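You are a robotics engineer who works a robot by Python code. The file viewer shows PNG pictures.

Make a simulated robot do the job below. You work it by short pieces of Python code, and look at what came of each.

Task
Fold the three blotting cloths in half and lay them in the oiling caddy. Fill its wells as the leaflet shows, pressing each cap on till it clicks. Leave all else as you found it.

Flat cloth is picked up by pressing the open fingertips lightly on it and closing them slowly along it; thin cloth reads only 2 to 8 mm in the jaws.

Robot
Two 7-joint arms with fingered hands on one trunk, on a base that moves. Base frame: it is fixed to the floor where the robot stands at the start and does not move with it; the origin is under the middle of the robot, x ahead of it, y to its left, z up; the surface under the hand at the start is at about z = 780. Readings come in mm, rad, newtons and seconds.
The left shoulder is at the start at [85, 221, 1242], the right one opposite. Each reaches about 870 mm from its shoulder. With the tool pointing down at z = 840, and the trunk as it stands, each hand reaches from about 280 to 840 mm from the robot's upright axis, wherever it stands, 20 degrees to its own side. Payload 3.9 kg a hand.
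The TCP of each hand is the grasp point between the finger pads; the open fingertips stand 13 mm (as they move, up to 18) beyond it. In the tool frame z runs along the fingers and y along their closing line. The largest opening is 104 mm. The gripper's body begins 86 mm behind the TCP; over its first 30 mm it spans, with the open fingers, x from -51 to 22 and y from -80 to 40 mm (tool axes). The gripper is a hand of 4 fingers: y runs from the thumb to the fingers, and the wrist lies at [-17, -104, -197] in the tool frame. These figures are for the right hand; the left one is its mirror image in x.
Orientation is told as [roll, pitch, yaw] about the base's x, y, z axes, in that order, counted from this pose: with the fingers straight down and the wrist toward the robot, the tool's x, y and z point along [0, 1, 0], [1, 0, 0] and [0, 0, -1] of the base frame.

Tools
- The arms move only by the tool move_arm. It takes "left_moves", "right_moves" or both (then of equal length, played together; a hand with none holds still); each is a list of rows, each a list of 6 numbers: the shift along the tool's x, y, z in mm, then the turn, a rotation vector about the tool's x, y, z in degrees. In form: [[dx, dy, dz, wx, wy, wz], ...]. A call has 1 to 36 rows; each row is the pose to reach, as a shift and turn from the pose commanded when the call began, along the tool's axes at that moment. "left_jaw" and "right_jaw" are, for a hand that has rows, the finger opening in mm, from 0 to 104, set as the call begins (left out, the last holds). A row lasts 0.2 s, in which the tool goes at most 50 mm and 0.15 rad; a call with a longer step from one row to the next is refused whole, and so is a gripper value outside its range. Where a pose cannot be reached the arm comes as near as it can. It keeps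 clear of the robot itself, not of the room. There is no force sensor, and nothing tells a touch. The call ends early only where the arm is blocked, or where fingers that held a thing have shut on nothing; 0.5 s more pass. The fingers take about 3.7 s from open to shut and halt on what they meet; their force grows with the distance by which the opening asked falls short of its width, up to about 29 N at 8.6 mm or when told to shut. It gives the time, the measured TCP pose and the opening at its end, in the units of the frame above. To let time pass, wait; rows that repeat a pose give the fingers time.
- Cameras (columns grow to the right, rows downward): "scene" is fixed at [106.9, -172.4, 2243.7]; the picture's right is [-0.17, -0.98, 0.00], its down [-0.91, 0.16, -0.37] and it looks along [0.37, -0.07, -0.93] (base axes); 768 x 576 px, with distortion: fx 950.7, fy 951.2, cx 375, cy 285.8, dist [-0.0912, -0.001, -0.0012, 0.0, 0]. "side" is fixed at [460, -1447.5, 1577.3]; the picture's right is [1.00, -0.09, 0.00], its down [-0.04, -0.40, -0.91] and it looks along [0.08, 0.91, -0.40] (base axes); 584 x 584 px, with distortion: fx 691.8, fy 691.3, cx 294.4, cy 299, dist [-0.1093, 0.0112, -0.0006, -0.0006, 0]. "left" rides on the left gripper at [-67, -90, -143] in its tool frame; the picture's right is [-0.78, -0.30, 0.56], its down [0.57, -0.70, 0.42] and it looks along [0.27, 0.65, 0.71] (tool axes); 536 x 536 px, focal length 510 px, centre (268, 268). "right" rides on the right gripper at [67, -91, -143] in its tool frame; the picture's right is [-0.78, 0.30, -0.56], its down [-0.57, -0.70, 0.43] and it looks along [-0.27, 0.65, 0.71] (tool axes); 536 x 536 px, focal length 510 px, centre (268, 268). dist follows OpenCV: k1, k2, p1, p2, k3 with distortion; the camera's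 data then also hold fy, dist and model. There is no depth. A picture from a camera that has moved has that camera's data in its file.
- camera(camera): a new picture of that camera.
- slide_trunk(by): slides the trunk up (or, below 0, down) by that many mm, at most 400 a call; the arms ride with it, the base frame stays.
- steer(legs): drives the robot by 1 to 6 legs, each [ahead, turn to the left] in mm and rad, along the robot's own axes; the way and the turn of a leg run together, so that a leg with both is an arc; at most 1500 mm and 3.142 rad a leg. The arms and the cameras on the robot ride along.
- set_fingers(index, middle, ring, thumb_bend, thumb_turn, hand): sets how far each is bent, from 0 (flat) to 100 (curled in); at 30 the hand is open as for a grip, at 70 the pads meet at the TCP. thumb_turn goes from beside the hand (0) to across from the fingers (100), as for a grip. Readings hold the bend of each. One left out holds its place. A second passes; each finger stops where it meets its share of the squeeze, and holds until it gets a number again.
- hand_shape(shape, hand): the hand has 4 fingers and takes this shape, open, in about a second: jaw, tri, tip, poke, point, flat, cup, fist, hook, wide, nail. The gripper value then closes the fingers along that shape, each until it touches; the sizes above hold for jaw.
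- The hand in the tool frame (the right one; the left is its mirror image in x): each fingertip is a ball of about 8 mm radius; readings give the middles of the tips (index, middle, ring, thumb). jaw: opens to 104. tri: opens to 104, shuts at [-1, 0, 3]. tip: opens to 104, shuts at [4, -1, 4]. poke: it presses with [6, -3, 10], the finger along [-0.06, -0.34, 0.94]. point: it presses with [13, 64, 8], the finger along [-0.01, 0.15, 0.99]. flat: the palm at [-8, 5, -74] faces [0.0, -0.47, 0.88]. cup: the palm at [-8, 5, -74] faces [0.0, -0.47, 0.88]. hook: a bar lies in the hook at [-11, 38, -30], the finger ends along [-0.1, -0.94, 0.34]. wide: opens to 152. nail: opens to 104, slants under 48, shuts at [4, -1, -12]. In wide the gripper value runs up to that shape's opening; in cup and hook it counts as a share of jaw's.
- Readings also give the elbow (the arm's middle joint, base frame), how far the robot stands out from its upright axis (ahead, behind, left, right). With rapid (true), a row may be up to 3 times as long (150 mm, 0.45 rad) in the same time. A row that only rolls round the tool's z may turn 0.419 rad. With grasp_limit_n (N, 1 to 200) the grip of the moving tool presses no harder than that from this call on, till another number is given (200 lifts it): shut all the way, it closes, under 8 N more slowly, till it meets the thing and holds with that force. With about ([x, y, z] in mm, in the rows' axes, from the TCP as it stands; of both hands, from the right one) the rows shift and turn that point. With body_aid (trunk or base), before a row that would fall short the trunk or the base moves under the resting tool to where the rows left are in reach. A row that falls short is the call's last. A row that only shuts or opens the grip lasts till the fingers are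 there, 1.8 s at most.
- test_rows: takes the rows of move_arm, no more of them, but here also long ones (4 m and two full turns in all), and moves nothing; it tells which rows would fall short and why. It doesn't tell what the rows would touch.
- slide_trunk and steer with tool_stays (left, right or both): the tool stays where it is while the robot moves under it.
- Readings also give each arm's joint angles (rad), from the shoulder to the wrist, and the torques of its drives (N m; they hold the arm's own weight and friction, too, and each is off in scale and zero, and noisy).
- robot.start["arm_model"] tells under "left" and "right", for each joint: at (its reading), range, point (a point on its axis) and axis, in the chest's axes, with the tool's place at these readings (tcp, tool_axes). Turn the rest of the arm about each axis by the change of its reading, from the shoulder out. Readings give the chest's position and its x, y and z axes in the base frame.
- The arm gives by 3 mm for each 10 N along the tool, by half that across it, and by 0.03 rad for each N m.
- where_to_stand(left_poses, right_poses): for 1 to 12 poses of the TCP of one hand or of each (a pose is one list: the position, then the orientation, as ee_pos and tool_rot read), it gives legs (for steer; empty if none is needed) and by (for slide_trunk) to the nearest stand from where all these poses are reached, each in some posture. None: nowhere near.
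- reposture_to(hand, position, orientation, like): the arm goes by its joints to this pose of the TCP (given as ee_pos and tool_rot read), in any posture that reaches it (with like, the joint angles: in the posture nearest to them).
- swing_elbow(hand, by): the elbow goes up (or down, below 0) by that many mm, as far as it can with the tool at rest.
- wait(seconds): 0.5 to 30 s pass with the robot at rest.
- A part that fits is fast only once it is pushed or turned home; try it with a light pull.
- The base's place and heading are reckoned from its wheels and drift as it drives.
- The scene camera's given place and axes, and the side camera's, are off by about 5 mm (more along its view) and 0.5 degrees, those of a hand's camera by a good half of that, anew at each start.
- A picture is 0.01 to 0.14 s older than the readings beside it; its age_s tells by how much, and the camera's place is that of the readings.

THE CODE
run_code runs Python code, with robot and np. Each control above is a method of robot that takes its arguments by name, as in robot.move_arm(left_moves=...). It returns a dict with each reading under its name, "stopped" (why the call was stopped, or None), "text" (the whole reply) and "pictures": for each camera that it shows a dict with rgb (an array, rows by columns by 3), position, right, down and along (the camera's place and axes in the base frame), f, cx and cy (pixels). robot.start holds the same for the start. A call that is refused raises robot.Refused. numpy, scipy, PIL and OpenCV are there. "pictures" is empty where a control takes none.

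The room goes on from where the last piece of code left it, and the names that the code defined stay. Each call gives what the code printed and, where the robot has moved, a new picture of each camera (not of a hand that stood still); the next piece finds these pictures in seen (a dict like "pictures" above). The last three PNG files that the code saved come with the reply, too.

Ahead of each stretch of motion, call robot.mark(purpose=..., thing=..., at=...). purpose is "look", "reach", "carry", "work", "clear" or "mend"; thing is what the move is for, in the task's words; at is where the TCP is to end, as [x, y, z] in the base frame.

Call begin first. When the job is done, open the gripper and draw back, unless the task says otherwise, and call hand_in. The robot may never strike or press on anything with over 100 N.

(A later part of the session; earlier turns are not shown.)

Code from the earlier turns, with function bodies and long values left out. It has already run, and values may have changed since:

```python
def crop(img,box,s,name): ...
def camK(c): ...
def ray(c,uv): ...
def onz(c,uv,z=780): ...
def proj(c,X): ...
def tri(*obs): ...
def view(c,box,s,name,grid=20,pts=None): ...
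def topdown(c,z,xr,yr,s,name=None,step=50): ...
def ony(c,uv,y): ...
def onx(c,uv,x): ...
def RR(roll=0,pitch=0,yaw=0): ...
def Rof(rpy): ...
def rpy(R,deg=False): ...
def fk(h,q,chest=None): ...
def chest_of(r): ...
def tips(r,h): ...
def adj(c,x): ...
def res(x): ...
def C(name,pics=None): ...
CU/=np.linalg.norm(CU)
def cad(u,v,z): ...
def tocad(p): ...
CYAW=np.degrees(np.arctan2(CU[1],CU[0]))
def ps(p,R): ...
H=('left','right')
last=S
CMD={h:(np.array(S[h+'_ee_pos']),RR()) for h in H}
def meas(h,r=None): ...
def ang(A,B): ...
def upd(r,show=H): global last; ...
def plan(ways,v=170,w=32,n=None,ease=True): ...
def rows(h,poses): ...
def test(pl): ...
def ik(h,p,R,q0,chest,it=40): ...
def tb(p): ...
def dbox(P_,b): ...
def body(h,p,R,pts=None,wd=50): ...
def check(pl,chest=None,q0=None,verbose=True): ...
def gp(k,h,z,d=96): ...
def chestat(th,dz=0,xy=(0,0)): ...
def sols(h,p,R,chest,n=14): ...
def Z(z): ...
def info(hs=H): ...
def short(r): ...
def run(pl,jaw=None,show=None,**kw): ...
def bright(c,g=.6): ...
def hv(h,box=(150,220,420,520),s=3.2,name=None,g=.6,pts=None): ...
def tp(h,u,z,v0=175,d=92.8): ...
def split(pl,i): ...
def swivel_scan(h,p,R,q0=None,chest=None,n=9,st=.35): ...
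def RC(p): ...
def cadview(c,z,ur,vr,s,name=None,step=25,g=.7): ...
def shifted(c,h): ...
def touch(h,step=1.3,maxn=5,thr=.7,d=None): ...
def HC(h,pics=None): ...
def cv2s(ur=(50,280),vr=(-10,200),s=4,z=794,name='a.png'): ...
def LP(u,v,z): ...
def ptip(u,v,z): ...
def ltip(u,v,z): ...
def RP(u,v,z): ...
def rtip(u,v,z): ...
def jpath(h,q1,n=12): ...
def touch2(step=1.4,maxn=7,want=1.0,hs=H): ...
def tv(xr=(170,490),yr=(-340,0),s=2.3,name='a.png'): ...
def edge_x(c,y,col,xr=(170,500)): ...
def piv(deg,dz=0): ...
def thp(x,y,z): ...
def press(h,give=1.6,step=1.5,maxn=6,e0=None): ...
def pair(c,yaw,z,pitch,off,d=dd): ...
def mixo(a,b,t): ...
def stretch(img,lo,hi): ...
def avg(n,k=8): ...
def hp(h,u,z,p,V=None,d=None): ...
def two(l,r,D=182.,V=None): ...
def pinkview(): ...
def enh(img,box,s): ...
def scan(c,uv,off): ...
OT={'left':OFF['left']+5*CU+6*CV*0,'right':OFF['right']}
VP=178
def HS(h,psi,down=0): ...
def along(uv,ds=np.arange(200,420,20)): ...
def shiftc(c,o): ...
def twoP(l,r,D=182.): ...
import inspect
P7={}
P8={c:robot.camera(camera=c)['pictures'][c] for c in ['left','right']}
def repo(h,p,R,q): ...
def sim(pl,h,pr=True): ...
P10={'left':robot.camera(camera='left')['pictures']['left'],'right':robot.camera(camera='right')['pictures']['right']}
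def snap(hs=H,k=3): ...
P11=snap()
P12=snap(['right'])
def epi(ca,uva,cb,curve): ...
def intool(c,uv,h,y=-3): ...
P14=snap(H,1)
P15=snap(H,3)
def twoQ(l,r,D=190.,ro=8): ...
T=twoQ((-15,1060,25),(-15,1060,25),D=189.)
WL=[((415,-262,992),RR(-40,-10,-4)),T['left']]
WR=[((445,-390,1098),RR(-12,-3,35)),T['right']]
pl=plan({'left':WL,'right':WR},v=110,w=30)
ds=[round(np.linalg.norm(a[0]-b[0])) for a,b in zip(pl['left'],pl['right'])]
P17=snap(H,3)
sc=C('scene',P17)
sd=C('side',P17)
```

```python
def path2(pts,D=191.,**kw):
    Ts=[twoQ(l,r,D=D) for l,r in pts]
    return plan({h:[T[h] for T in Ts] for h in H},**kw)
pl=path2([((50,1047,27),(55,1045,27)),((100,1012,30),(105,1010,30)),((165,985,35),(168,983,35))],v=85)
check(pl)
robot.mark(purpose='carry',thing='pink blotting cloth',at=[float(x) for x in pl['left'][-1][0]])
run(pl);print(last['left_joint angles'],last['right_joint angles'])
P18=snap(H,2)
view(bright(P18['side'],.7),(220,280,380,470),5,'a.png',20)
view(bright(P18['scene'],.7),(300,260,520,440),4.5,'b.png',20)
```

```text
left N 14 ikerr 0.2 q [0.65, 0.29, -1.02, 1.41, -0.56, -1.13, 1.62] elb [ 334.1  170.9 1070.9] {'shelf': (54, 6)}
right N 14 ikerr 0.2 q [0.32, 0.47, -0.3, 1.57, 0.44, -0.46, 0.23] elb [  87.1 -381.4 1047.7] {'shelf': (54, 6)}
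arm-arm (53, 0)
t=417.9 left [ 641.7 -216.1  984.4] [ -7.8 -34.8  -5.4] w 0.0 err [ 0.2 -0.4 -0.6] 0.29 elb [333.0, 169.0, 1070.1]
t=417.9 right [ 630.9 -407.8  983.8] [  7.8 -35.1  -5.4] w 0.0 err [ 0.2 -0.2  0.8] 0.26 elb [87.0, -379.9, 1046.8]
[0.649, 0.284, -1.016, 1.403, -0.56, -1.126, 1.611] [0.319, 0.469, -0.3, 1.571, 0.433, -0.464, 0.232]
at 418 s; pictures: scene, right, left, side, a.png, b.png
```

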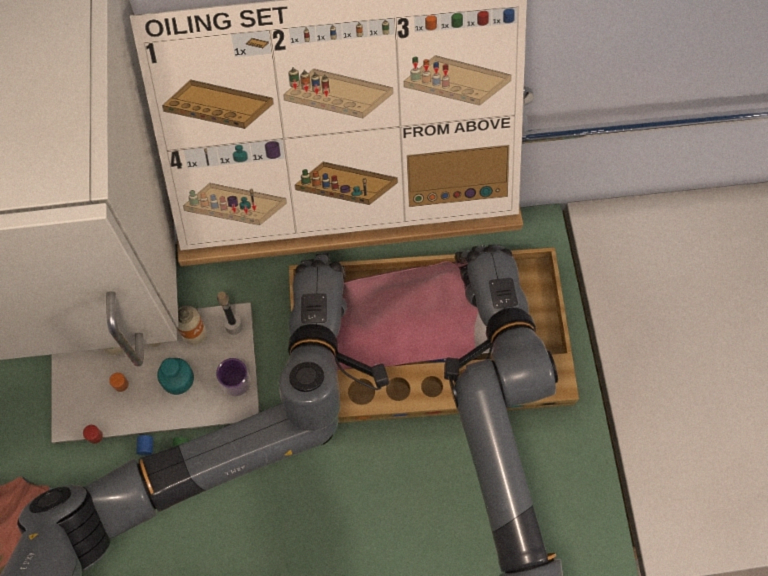

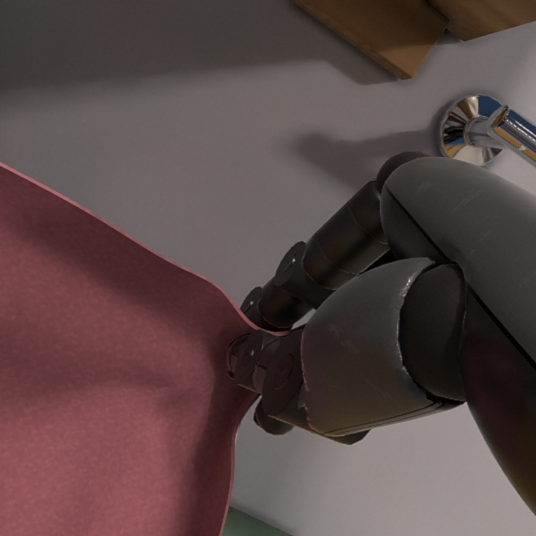

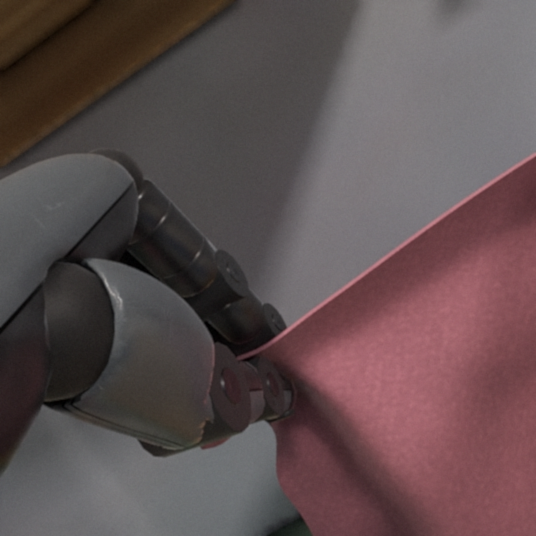

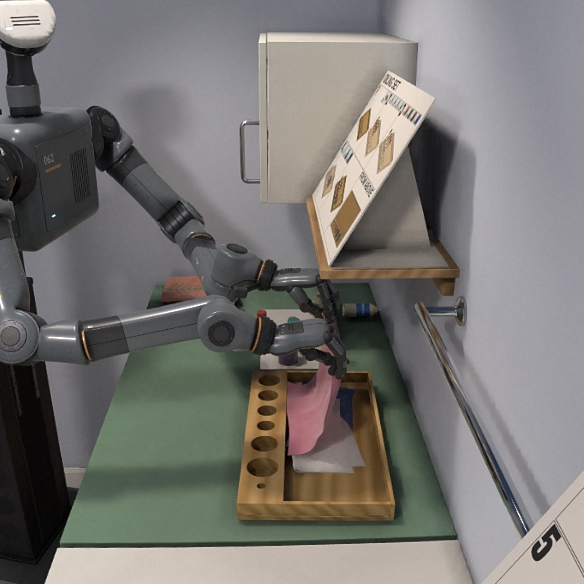

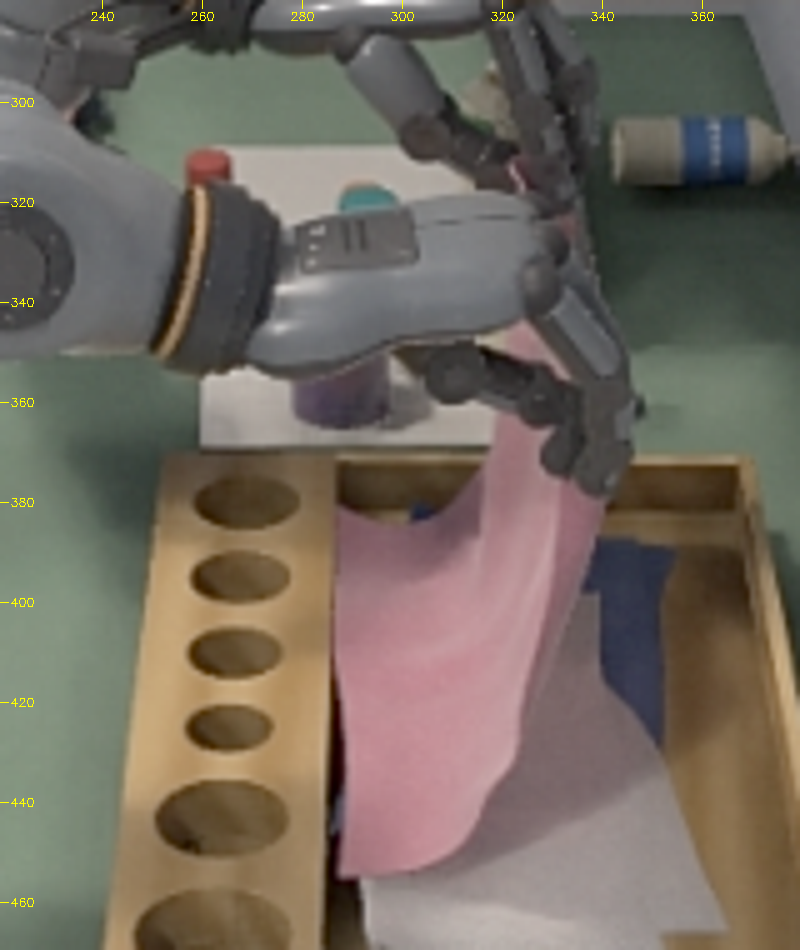

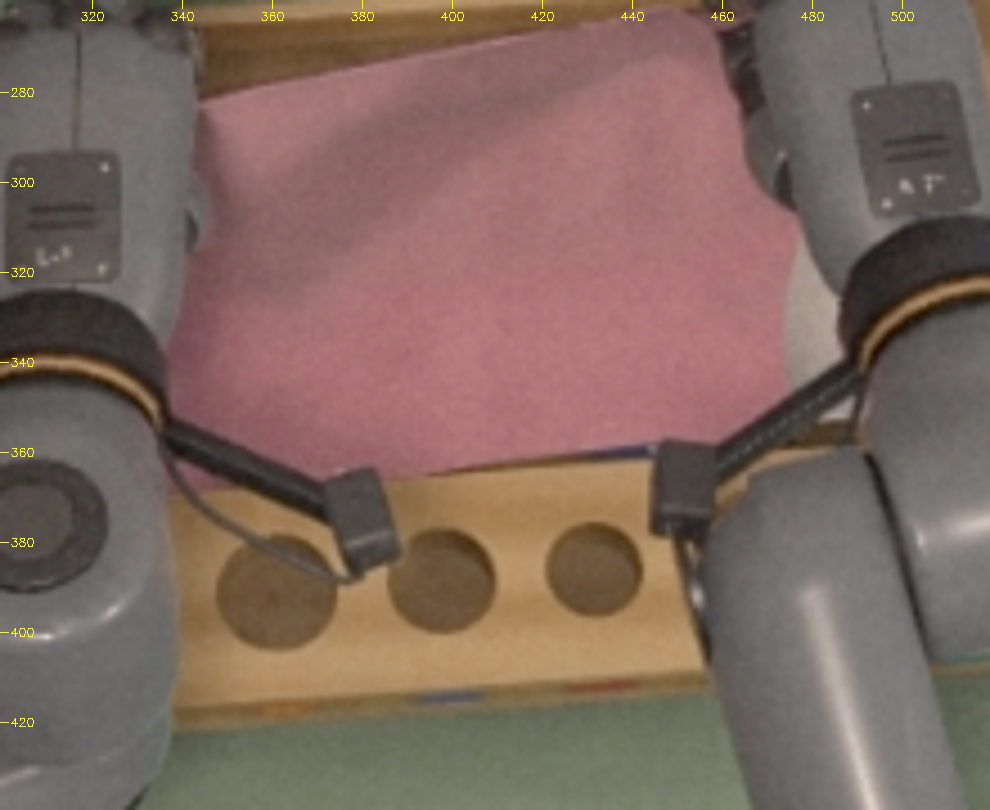

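```python
pl=path2([((189,984,37),(187,982,37)),((208,955,40),(207,953,40)),((226,922,42),(226,920,42))],v=60)
check(pl)
robot.mark(purpose='work',thing='pink blotting cloth',at=[float(x) for x in pl['left'][-1][0]])
run(pl);print(last['left_joint angles'],last['right_joint angles'])
P18=snap(H,2)
view(bright(P18['side'],.7),(240,320,400,480),6,'a.png',20)
view(bright(P18['scene'],.7),(300,240,520,420),4.5,'b.png',20)
```

```text
left N 11 ikerr 0.2 q [0.75, 0.2, -1.11, 0.91, -0.81, -0.9, 2.02] elb [ 342.1  133.5 1084.2] {}
right N 11 ikerr 0.2 q [0.5, 0.4, -0.44, 1.1, 0.57, -0.05, 0.1] elb [ 143.  -366.4 1063.5] {}
arm-arm (55, 0)
t=421.1 left [ 701.9 -221.7  921.5] [ -8.2 -42.1  -5.4] w 0.0 err [-0.3 -0.3 -0.5] 0.24 elb [342.0, 134.1, 1084.0]
t=421.1 right [ 688.3 -413.   920.2] [  8.  -42.   -5.5] w 0.0 err [-0.1  0.   0.2] 0.13 elb [142.0, -365.0, 1061.9]
[0.752, 0.199, -1.112, 0.908, -0.81, -0.897, 2.025] [0.499, 0.396, -0.431, 1.105, 0.56, -0.056, 0.112]
at 421 s; pictures: scene, right, left, side, a.png, b.png
```

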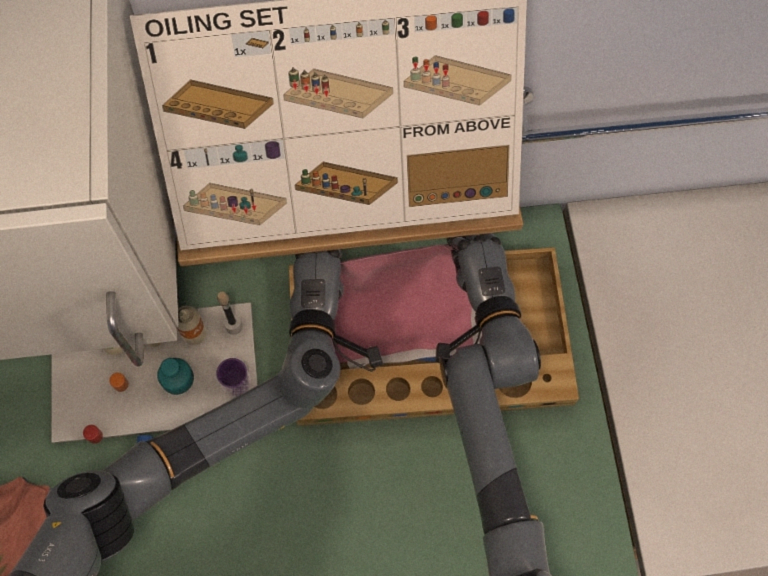

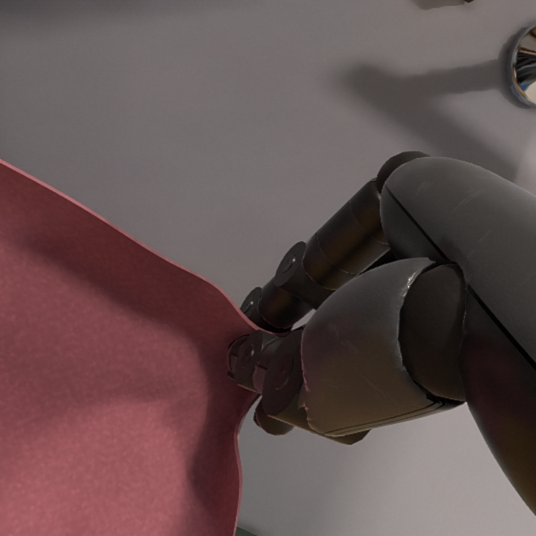

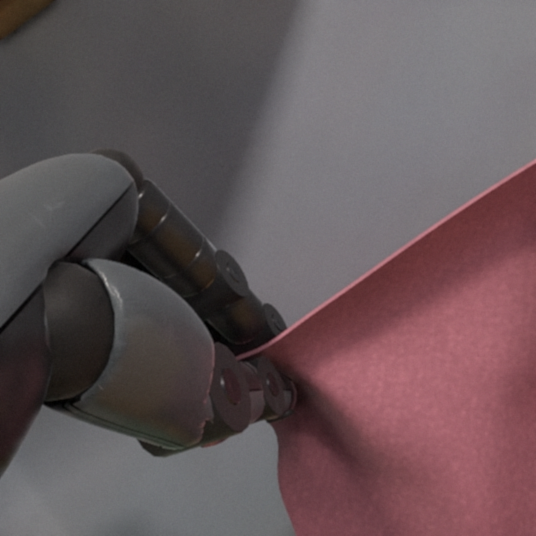

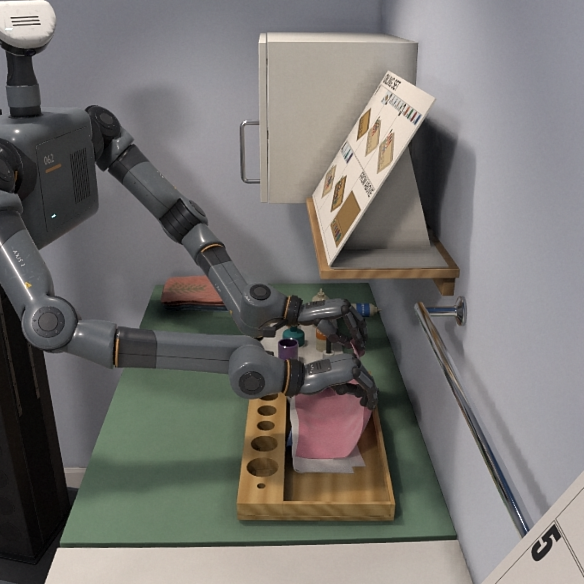

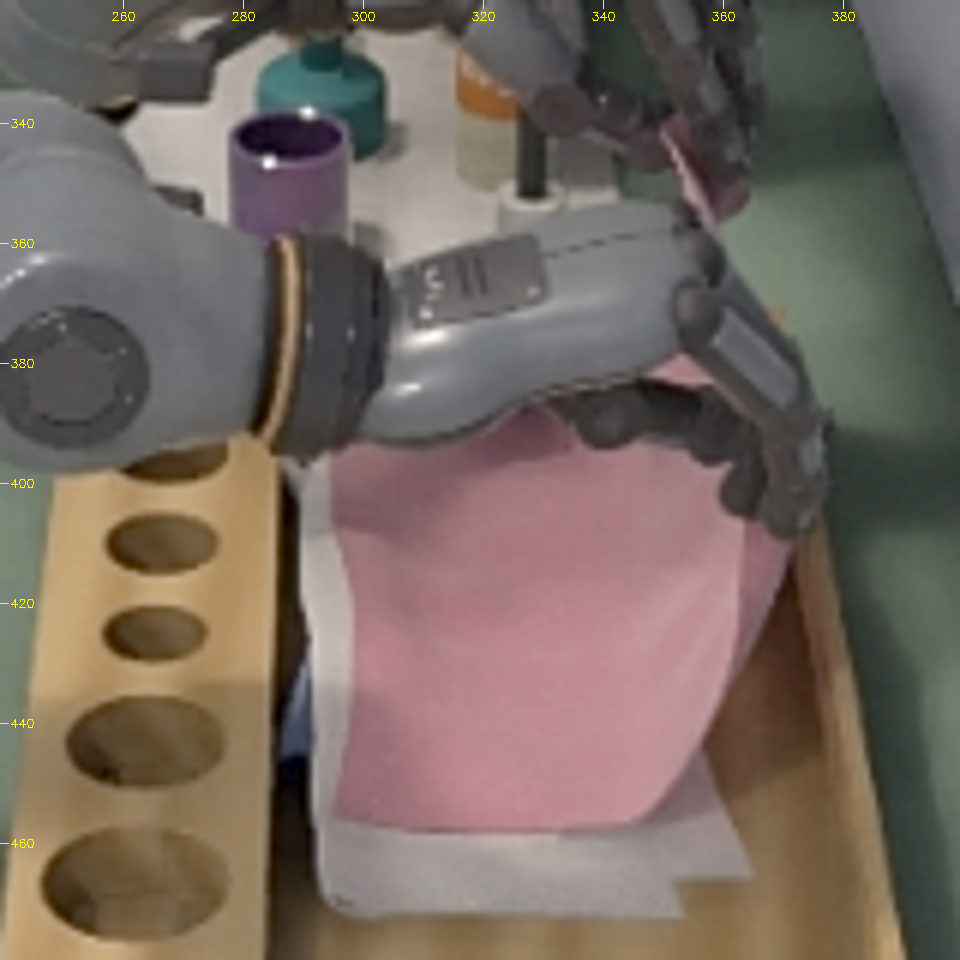

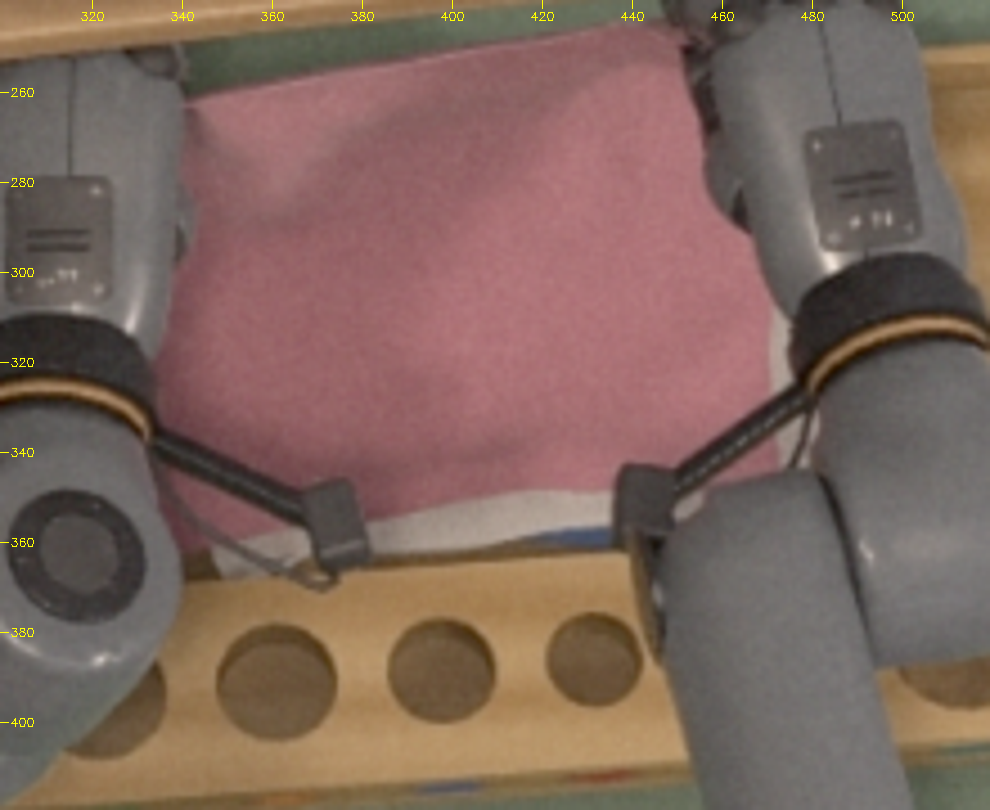

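```python
sc=C('scene',P18);sd=C('side',P18)
for uv in[(341,362),(370,356),(400,350),(430,348),(472,342),(471,320)]: print(uv,tocad(onz(sc,uv,808)).round())
print('side',tocad(onz(sd,(295.5,456.5),808)).round(),tocad(tri((sd,(295.5,456.5)),(sc,(473,343)))[0]).round())
print({h:[tocad(t-OT[h]).round().tolist() for t in tips(last,h)] for h in H})
view(bright(sd,.7),(280,380,400,480),8,'a.png',10,proj(sd,tips(last,'right')-OT['right']))
pl=path2([((200,884,34),(200,884,34)),((163,852,27),(165,852,27)),((132,836,22),(136,836,22))],v=65)
check(pl);sim(pl,'right')
```

```text
(341, 362) [ 91.  75. 808.]
(370, 356) [ 97. 122. 808.]
(400, 350) [103. 170. 808.]
(430, 348) [103. 218. 808.]
(472, 342) [108. 286. 808.]
(471, 320) [145. 288. 808.]
side [ 97. 301. 808.] [102. 289. 802.]
{'left': [[230.0, 90.0, 921.0], [231.0, 73.0, 919.0], [230.0, 54.0, 918.0], [222.0, 81.0, 914.0]], 'right': [[239.0, 265.0, 924.0], [218.0, 285.0, 913.0], [228.0, 302.0, 917.0], [228.0, 270.0, 923.0]]}
left N 13 ikerr 0.2 q [0.56, 0.18, -1.08, 1.12, -0.52, -0.97, 1.74] elb [ 301.7  152.5 1048.1] {'caddy': (54, 12)}
right N 13 ikerr 0.1 q [0.32, 0.46, -0.44, 1.31, 0.51, -0.4, 0.2] elb [  88.1 -374.1 1043.4] {'caddy': (54, 12)}
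arm-arm (55, 0)
[ 686. -413.  917.] [  8. -41.  -5.] [0.5, 0.4, -0.44, 1.11, 0.57, -0.06, 0.12] [ 142. -367. 1063.] 0.0
[ 682. -412.  910.] [  8. -40.  -5.] [0.49, 0.4, -0.44, 1.11, 0.56, -0.08, 0.12] [ 140. -367. 1062.] 0.0
[ 676. -412.  901.] [  8. -38.  -5.] [0.48, 0.41, -0.44, 1.12, 0.56, -0.12, 0.13] [ 136. -367. 1060.] 0.0
[ 669. -411.  892.] [  8. -36.  -5.] [0.47, 0.41, -0.44, 1.14, 0.55, -0.15, 0.13] [ 133. -368. 1058.] 0.0
[ 662. -411.  883.] [  8. -34.  -5.] [0.45, 0.41, -0.44, 1.15, 0.55, -0.19, 0.14] [ 129. -368. 1056.] 0.0
[ 654. -410.  875.] [  8. -32.  -5.] [0.44, 0.42, -0.44, 1.17, 0.54, -0.21, 0.15] [ 124. -368. 1054.] 0.0
[ 646. -409.  867.] [  8. -30.  -5.] [0.42, 0.42, -0.44, 1.19, 0.54, -0.24, 0.16] [ 119. -369. 1052.] 0.0
[ 637. -408.  859.] [  8. -29.  -5.] [0.4, 0.43, -0.44, 1.21, 0.53, -0.27, 0.16] [ 113. -370. 1050.] 0.0
[ 628. -407.  852.] [  8. -27.  -5.] [0.38, 0.43, -0.44, 1.23, 0.53, -0.3, 0.17] [ 108. -370. 1048.] 0.0
[ 619. -407.  846.] [  8. -25.  -5.] [0.36, 0.44, -0.44, 1.25, 0.52, -0.33, 0.18] [ 101. -372. 1047.] 0.0
[ 609. -406.  841.] [  8. -24.  -5.] [0.34, 0.45, -0.44, 1.28, 0.52, -0.36, 0.19] [  95. -373. 1045.] 0.0
[ 602. -405.  838.] [  8. -23.  -5.] [0.33, 0.46, -0.44, 1.3, 0.51, -0.39, 0.2] [  90. -374. 1044.] 0.0
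[ 599. -405.  836.] [  8. -22.  -5.] [0.32, 0.46, -0.44, 1.31, 0.51, -0.4, 0.2] [  88. -374. 1043.] 0.0
at 421 s; pictures: a.png
```

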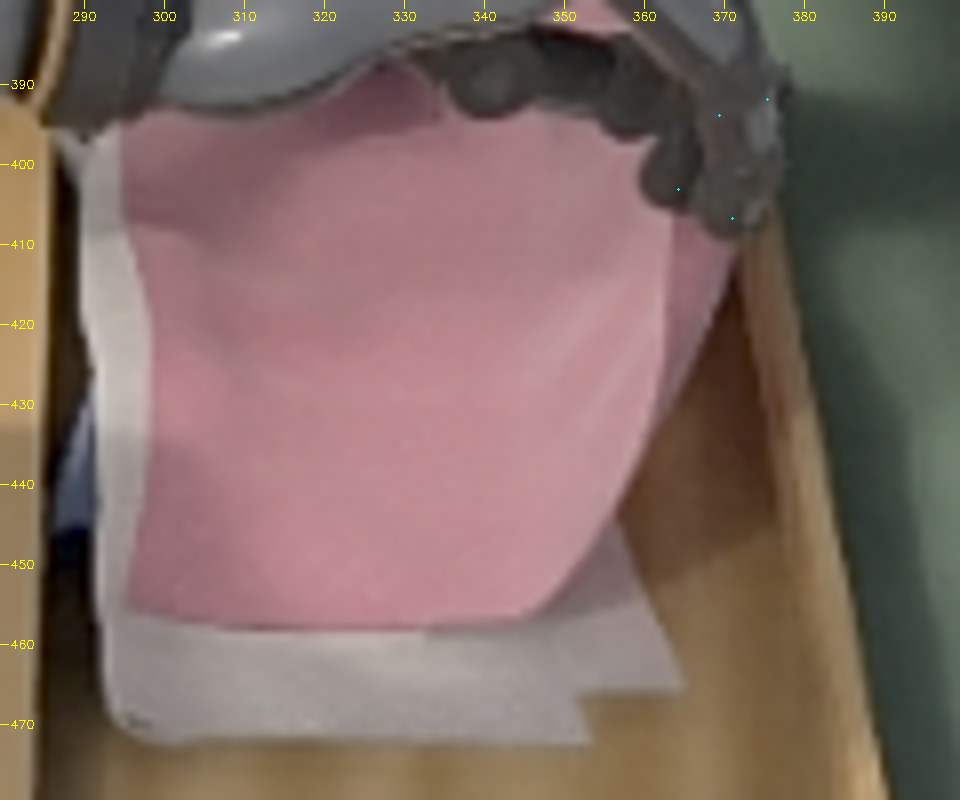

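```python
pl=path2([((198,884,34),(200,884,34)),((160,852,28),(163,852,28)),((130,834,25),(135,834,25)),((111,825,24),(117,825,24))],v=65)
check(pl)
robot.mark(purpose='work',thing='pink blotting cloth',at=[float(x) for x in pl['left'][-1][0]])
run(pl);print(last['left_joint angles'],last['right_joint angles'])
P19=snap(H,2)
view(bright(P19['side'],.7),(240,340,400,490),6,'a.png',20)
view(bright(P19['scene'],.7),(300,240,520,420),4.5,'b.png',20)
```

```text
left N 14 ikerr 0.2 q [0.52, 0.19, -1.11, 1.14, -0.61, -0.99, 1.81] elb [ 291.4  158.7 1040.7] {'caddy': (40, 13)}
right N 14 ikerr 0.2 q [0.24, 0.46, -0.42, 1.35, 0.48, -0.34, 0.19] elb [  66.9 -370.  1035.3] {'caddy': (40, 13)}
arm-arm (55, 0)
t=424.5 left [ 587.3 -210.7  824.8] [ -7.9 -23.9  -5.3] w 0.0 err [-0.4 -0.  -0.2] 0.18 elb [289.9, 158.2, 1041.0]
t=424.5 right [ 579.8 -402.6  824.8] [  8.2 -24.6  -5.3] w 0.0 err [-0.1  0.2 -0.2] 0.62 elb [66.0, -369.9, 1035.9]
[0.517, 0.182, -1.11, 1.136, -0.614, -0.988, 1.806] [0.243, 0.459, -0.428, 1.349, 0.49, -0.323, 0.185]
at 424 s; pictures: scene, right, left, side, a.png, b.png
```

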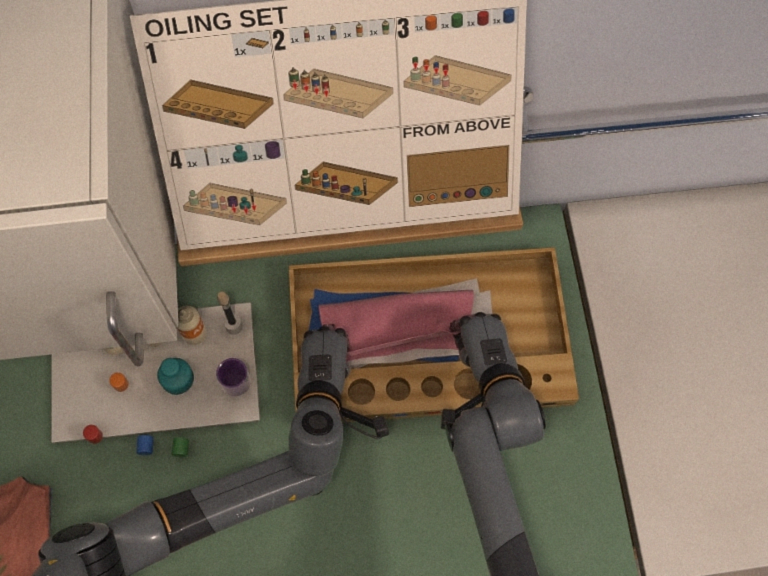

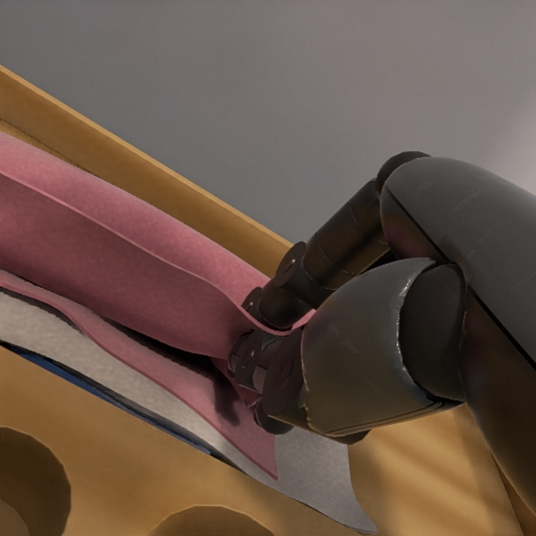

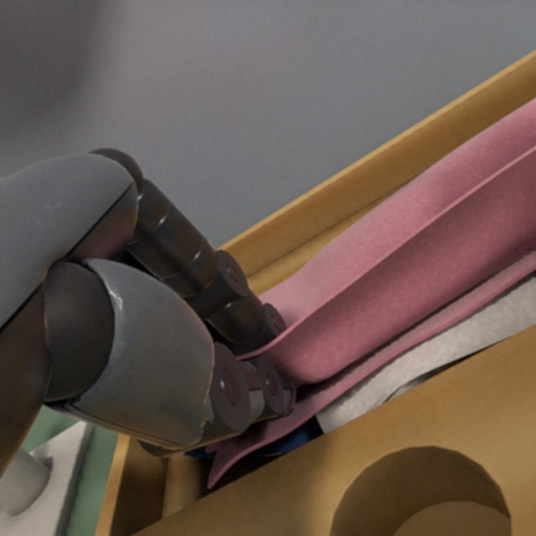

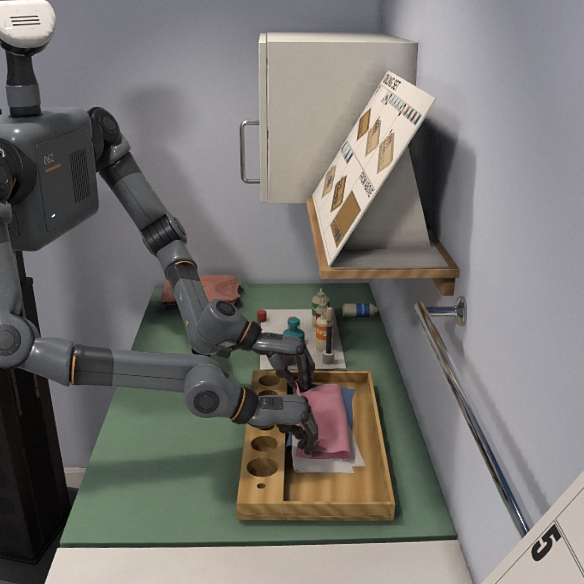

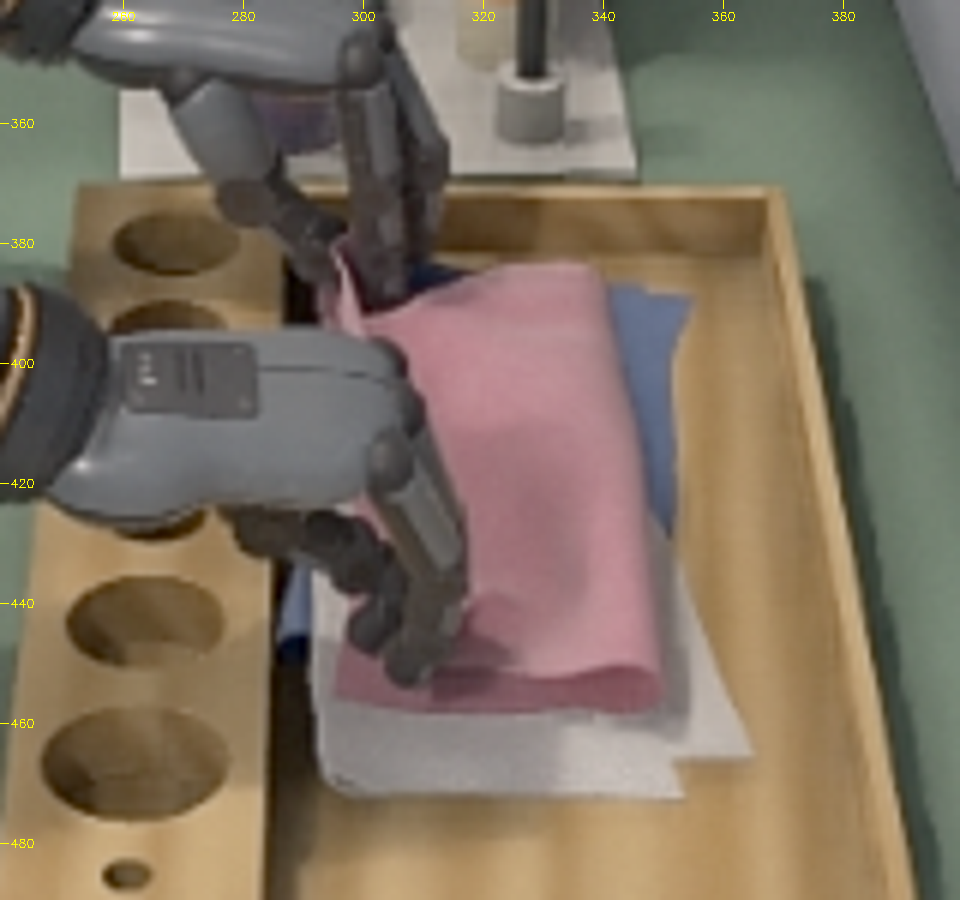

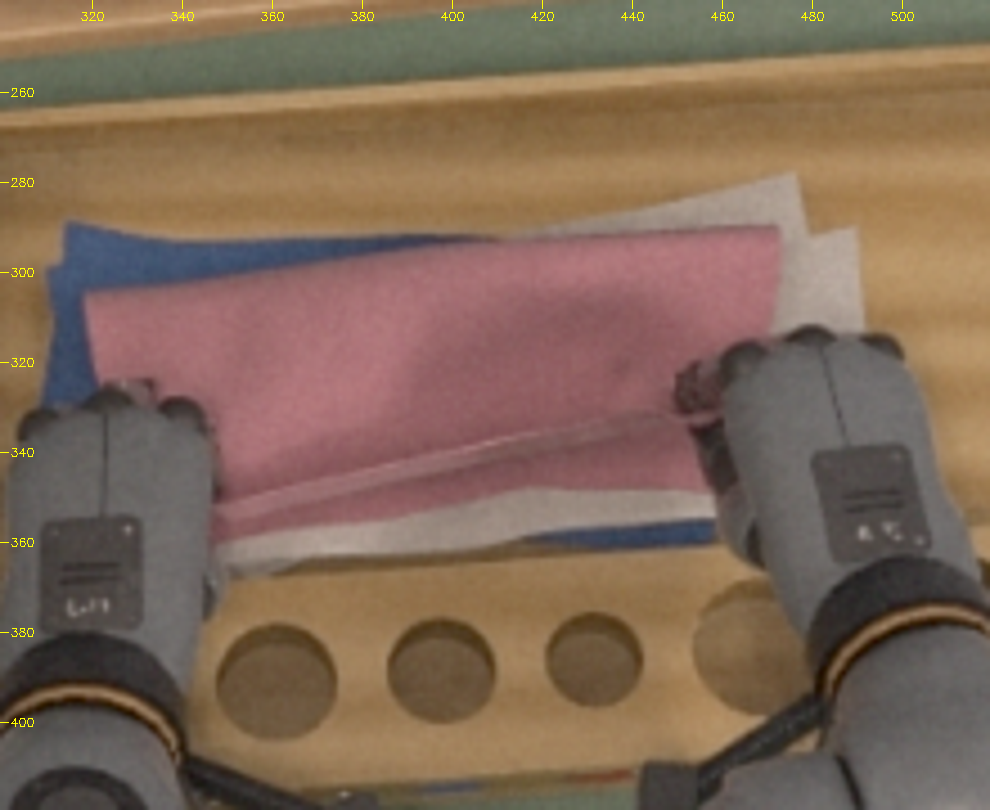

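```python
sc=C('scene',P19);sd=C('side',P19)
print('crease L',tocad(tri((sc,(318.5,305)),(sd,(338,384)))[0]).round(),'R',tocad(tri((sc,(472.5,290)),(sd,(350,453)))[0]).round())
for uv in[(318.5,305),(360,301),(400,295),(472.5,290)]: print(uv,tocad(onz(sc,uv,812)).round())
lc=shiftc(HC('left',P19),OT['left']);rc=shiftc(HC('right',P19),OT['right'])
print('bottom corner L',tocad(onz(lc,(209,489),806)).round(),'R',tocad(onz(rc,(277,478),803)).round())
for uv in[(290,330),(400,240),(520,158)]:
    X,e=epi(lc,uv,sc,[(346,352),(400,340),(450,331)]);print('top edge',tocad(X).round(),round(e,1))
for uv in[(235,300),(120,235),(10,175)]:
    X,e=epi(rc,uv,sc,[(346,352),(400,340),(450,331),(460,333)]);print('top edge',tocad(X).round(),round(e,1))
```

```text
crease L [188.  45. 810.] R [195. 296. 812.]
(318.5, 305) [188.  45. 812.]
(360, 301) [190. 112. 812.]
(400, 295) [195. 178. 812.]
(472.5, 290) [195. 296. 812.]
bottom corner L [ 90.  48. 806.] R [ 96. 295. 803.]
top edge [ 98. 101. 840.] 0.6
top edge [103. 143. 845.] 0.1
top edge [109. 185. 845.] 0.3
top edge [116. 252. 844.] 0.0
top edge [112. 210. 845.] 0.1
top edge [107. 177. 847.] 0.5
at 424 s; pictures: none, as the robot has not moved
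```

```python
seq=[(2,1.5),(4,3),(6,5),(8,8),(10,14),(11,24),(11,38),(9,55),(5,72),(0,86),(-4,94)]
pl={h:[(CMD[h][0]+CU*du+Z(dz),CMD[h][1]) for du,dz in seq] for h in H}
check(pl)
robot.mark(purpose='clear',thing='pink blotting cloth',at=[float(x) for x in pl['left'][-1][0]])
run(pl,jaw=24)
P20=snap(H,2)
view(bright(P20['side'],.7),(240,340,400,490),6,'a.png',20)
view(bright(P20['scene'],.7),(300,240,520,420),4.5,'b.png',20)
```

```text
left N 11 ikerr 0.2 q [0.52, 0.25, -1.03, 1.46, -0.49, -1.17, 1.56] elb [ 300.2  175.3 1045.5] {'caddy': (42, 0)}
right N 11 ikerr 0.2 q [0.21, 0.54, -0.35, 1.64, 0.46, -0.58, 0.28] elb [  51.3 -390.2 1044.6] {'caddy': (42, 0)}
arm-arm (55, 0)
t=427.3 left [ 583.2 -209.8  918.3] [ -7.9 -23.9  -5.3] w 26.4 err [-0.5  0.5 -0.7] 0.18 elb [302.8, 175.9, 1046.2]
t=427.3 right [ 575.1 -402.6  918.9] [  7.7 -24.   -5.1] w 25.7 err [-0.8 -0.2 -0.1] 0.28 elb [49.9, -390.0, 1044.0]
at 427 s; pictures: scene, right, left, side, a.png, b.png
```

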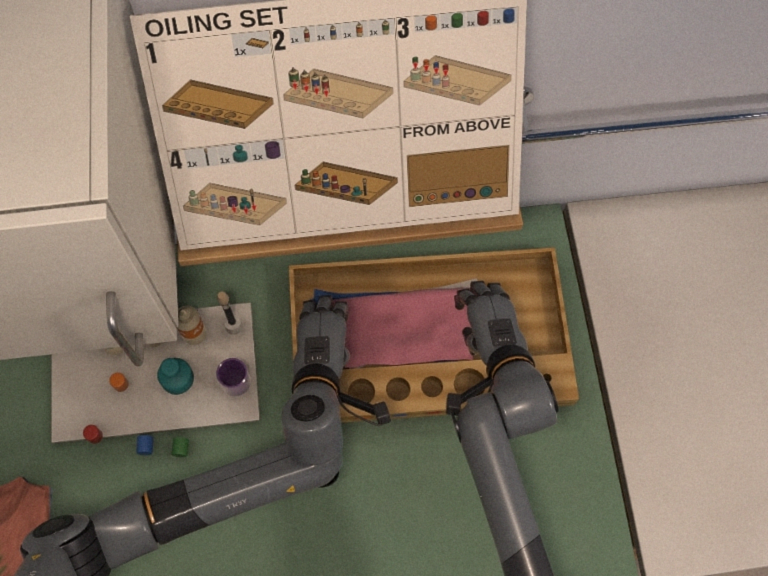

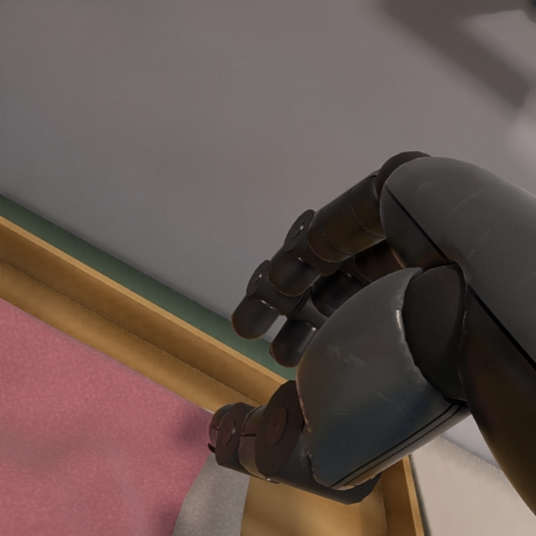

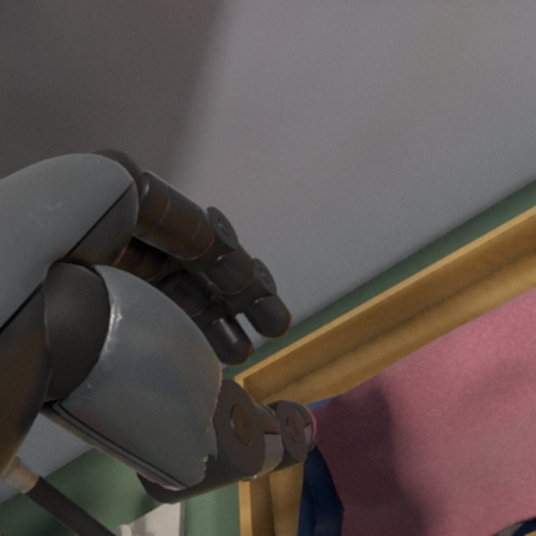

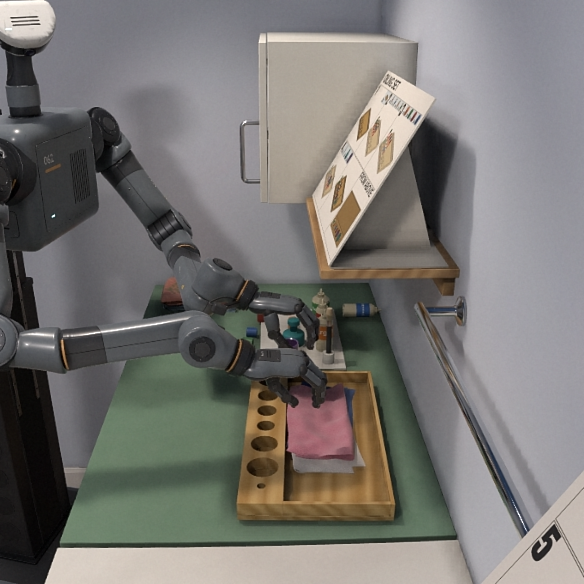

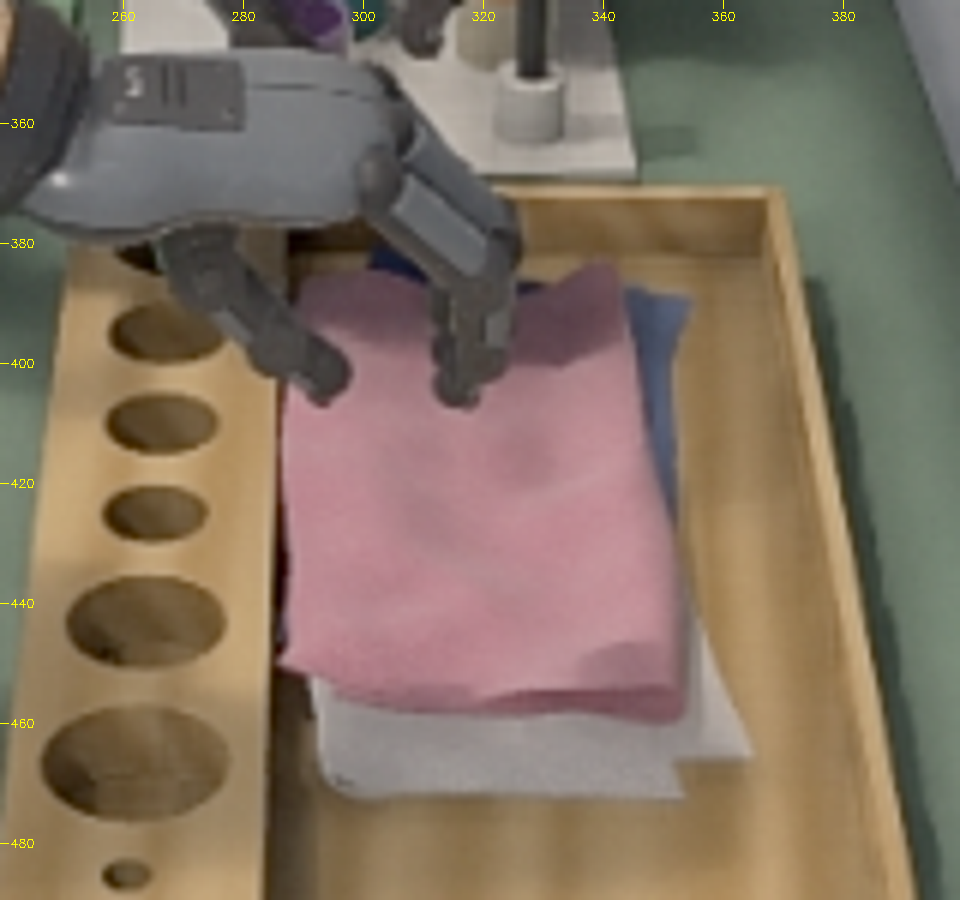

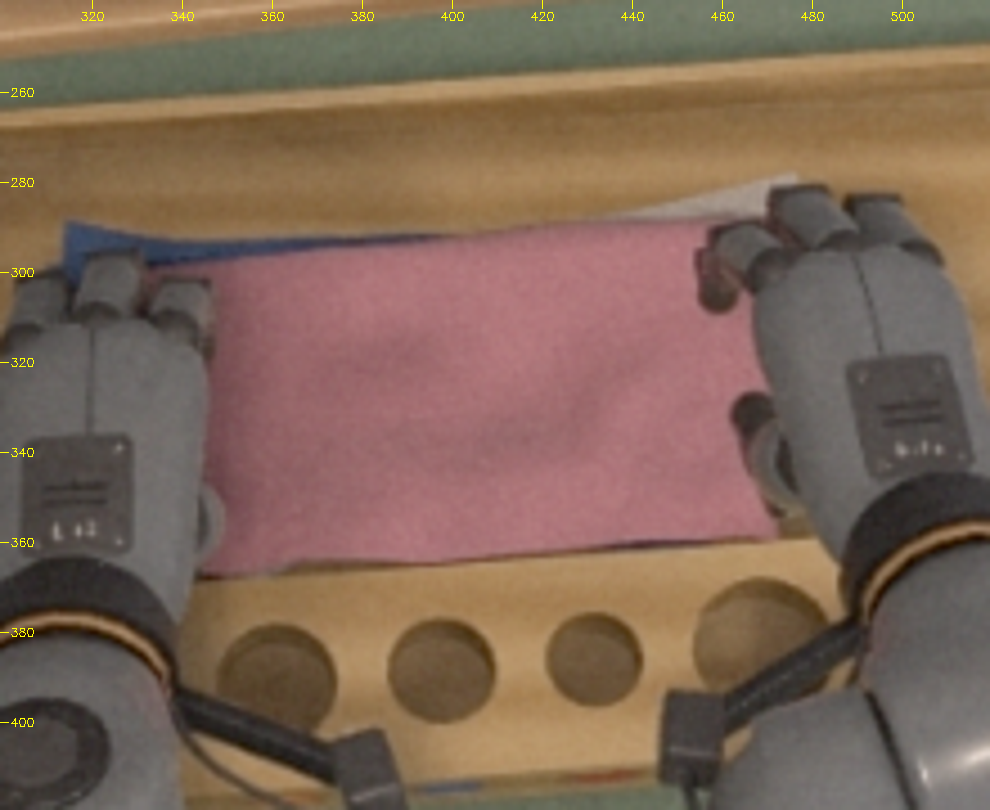

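```python
S0={'side':P11['side'],'scene':P11['scene']}
ims=[P[ 'side']['rgb'].astype(float) for P in(P7,P8,P10,P11,P12,P15,P17)]
sdA=dict(C('side',P11));sdA['rgb']=np.mean(ims,0).round().astype(np.uint8)
ims=[P['scene']['rgb'].astype(float) for P in(P7,P8,P10,P15,P17)]
scA=dict(C('scene',P7));scA['rgb']=np.mean(ims,0).round().astype(np.uint8)
view(bright(sdA,.7),(236,280,392,380),7,'a.png',10)
view(bright(scA,.7),(40,280,270,470),5,'b.png',10)
view(bright(P14['right'],.7),(150,0,400,200),4.5,'c.png',10)
```

```text
at 427 s; pictures: a.png, b.png, c.png
```

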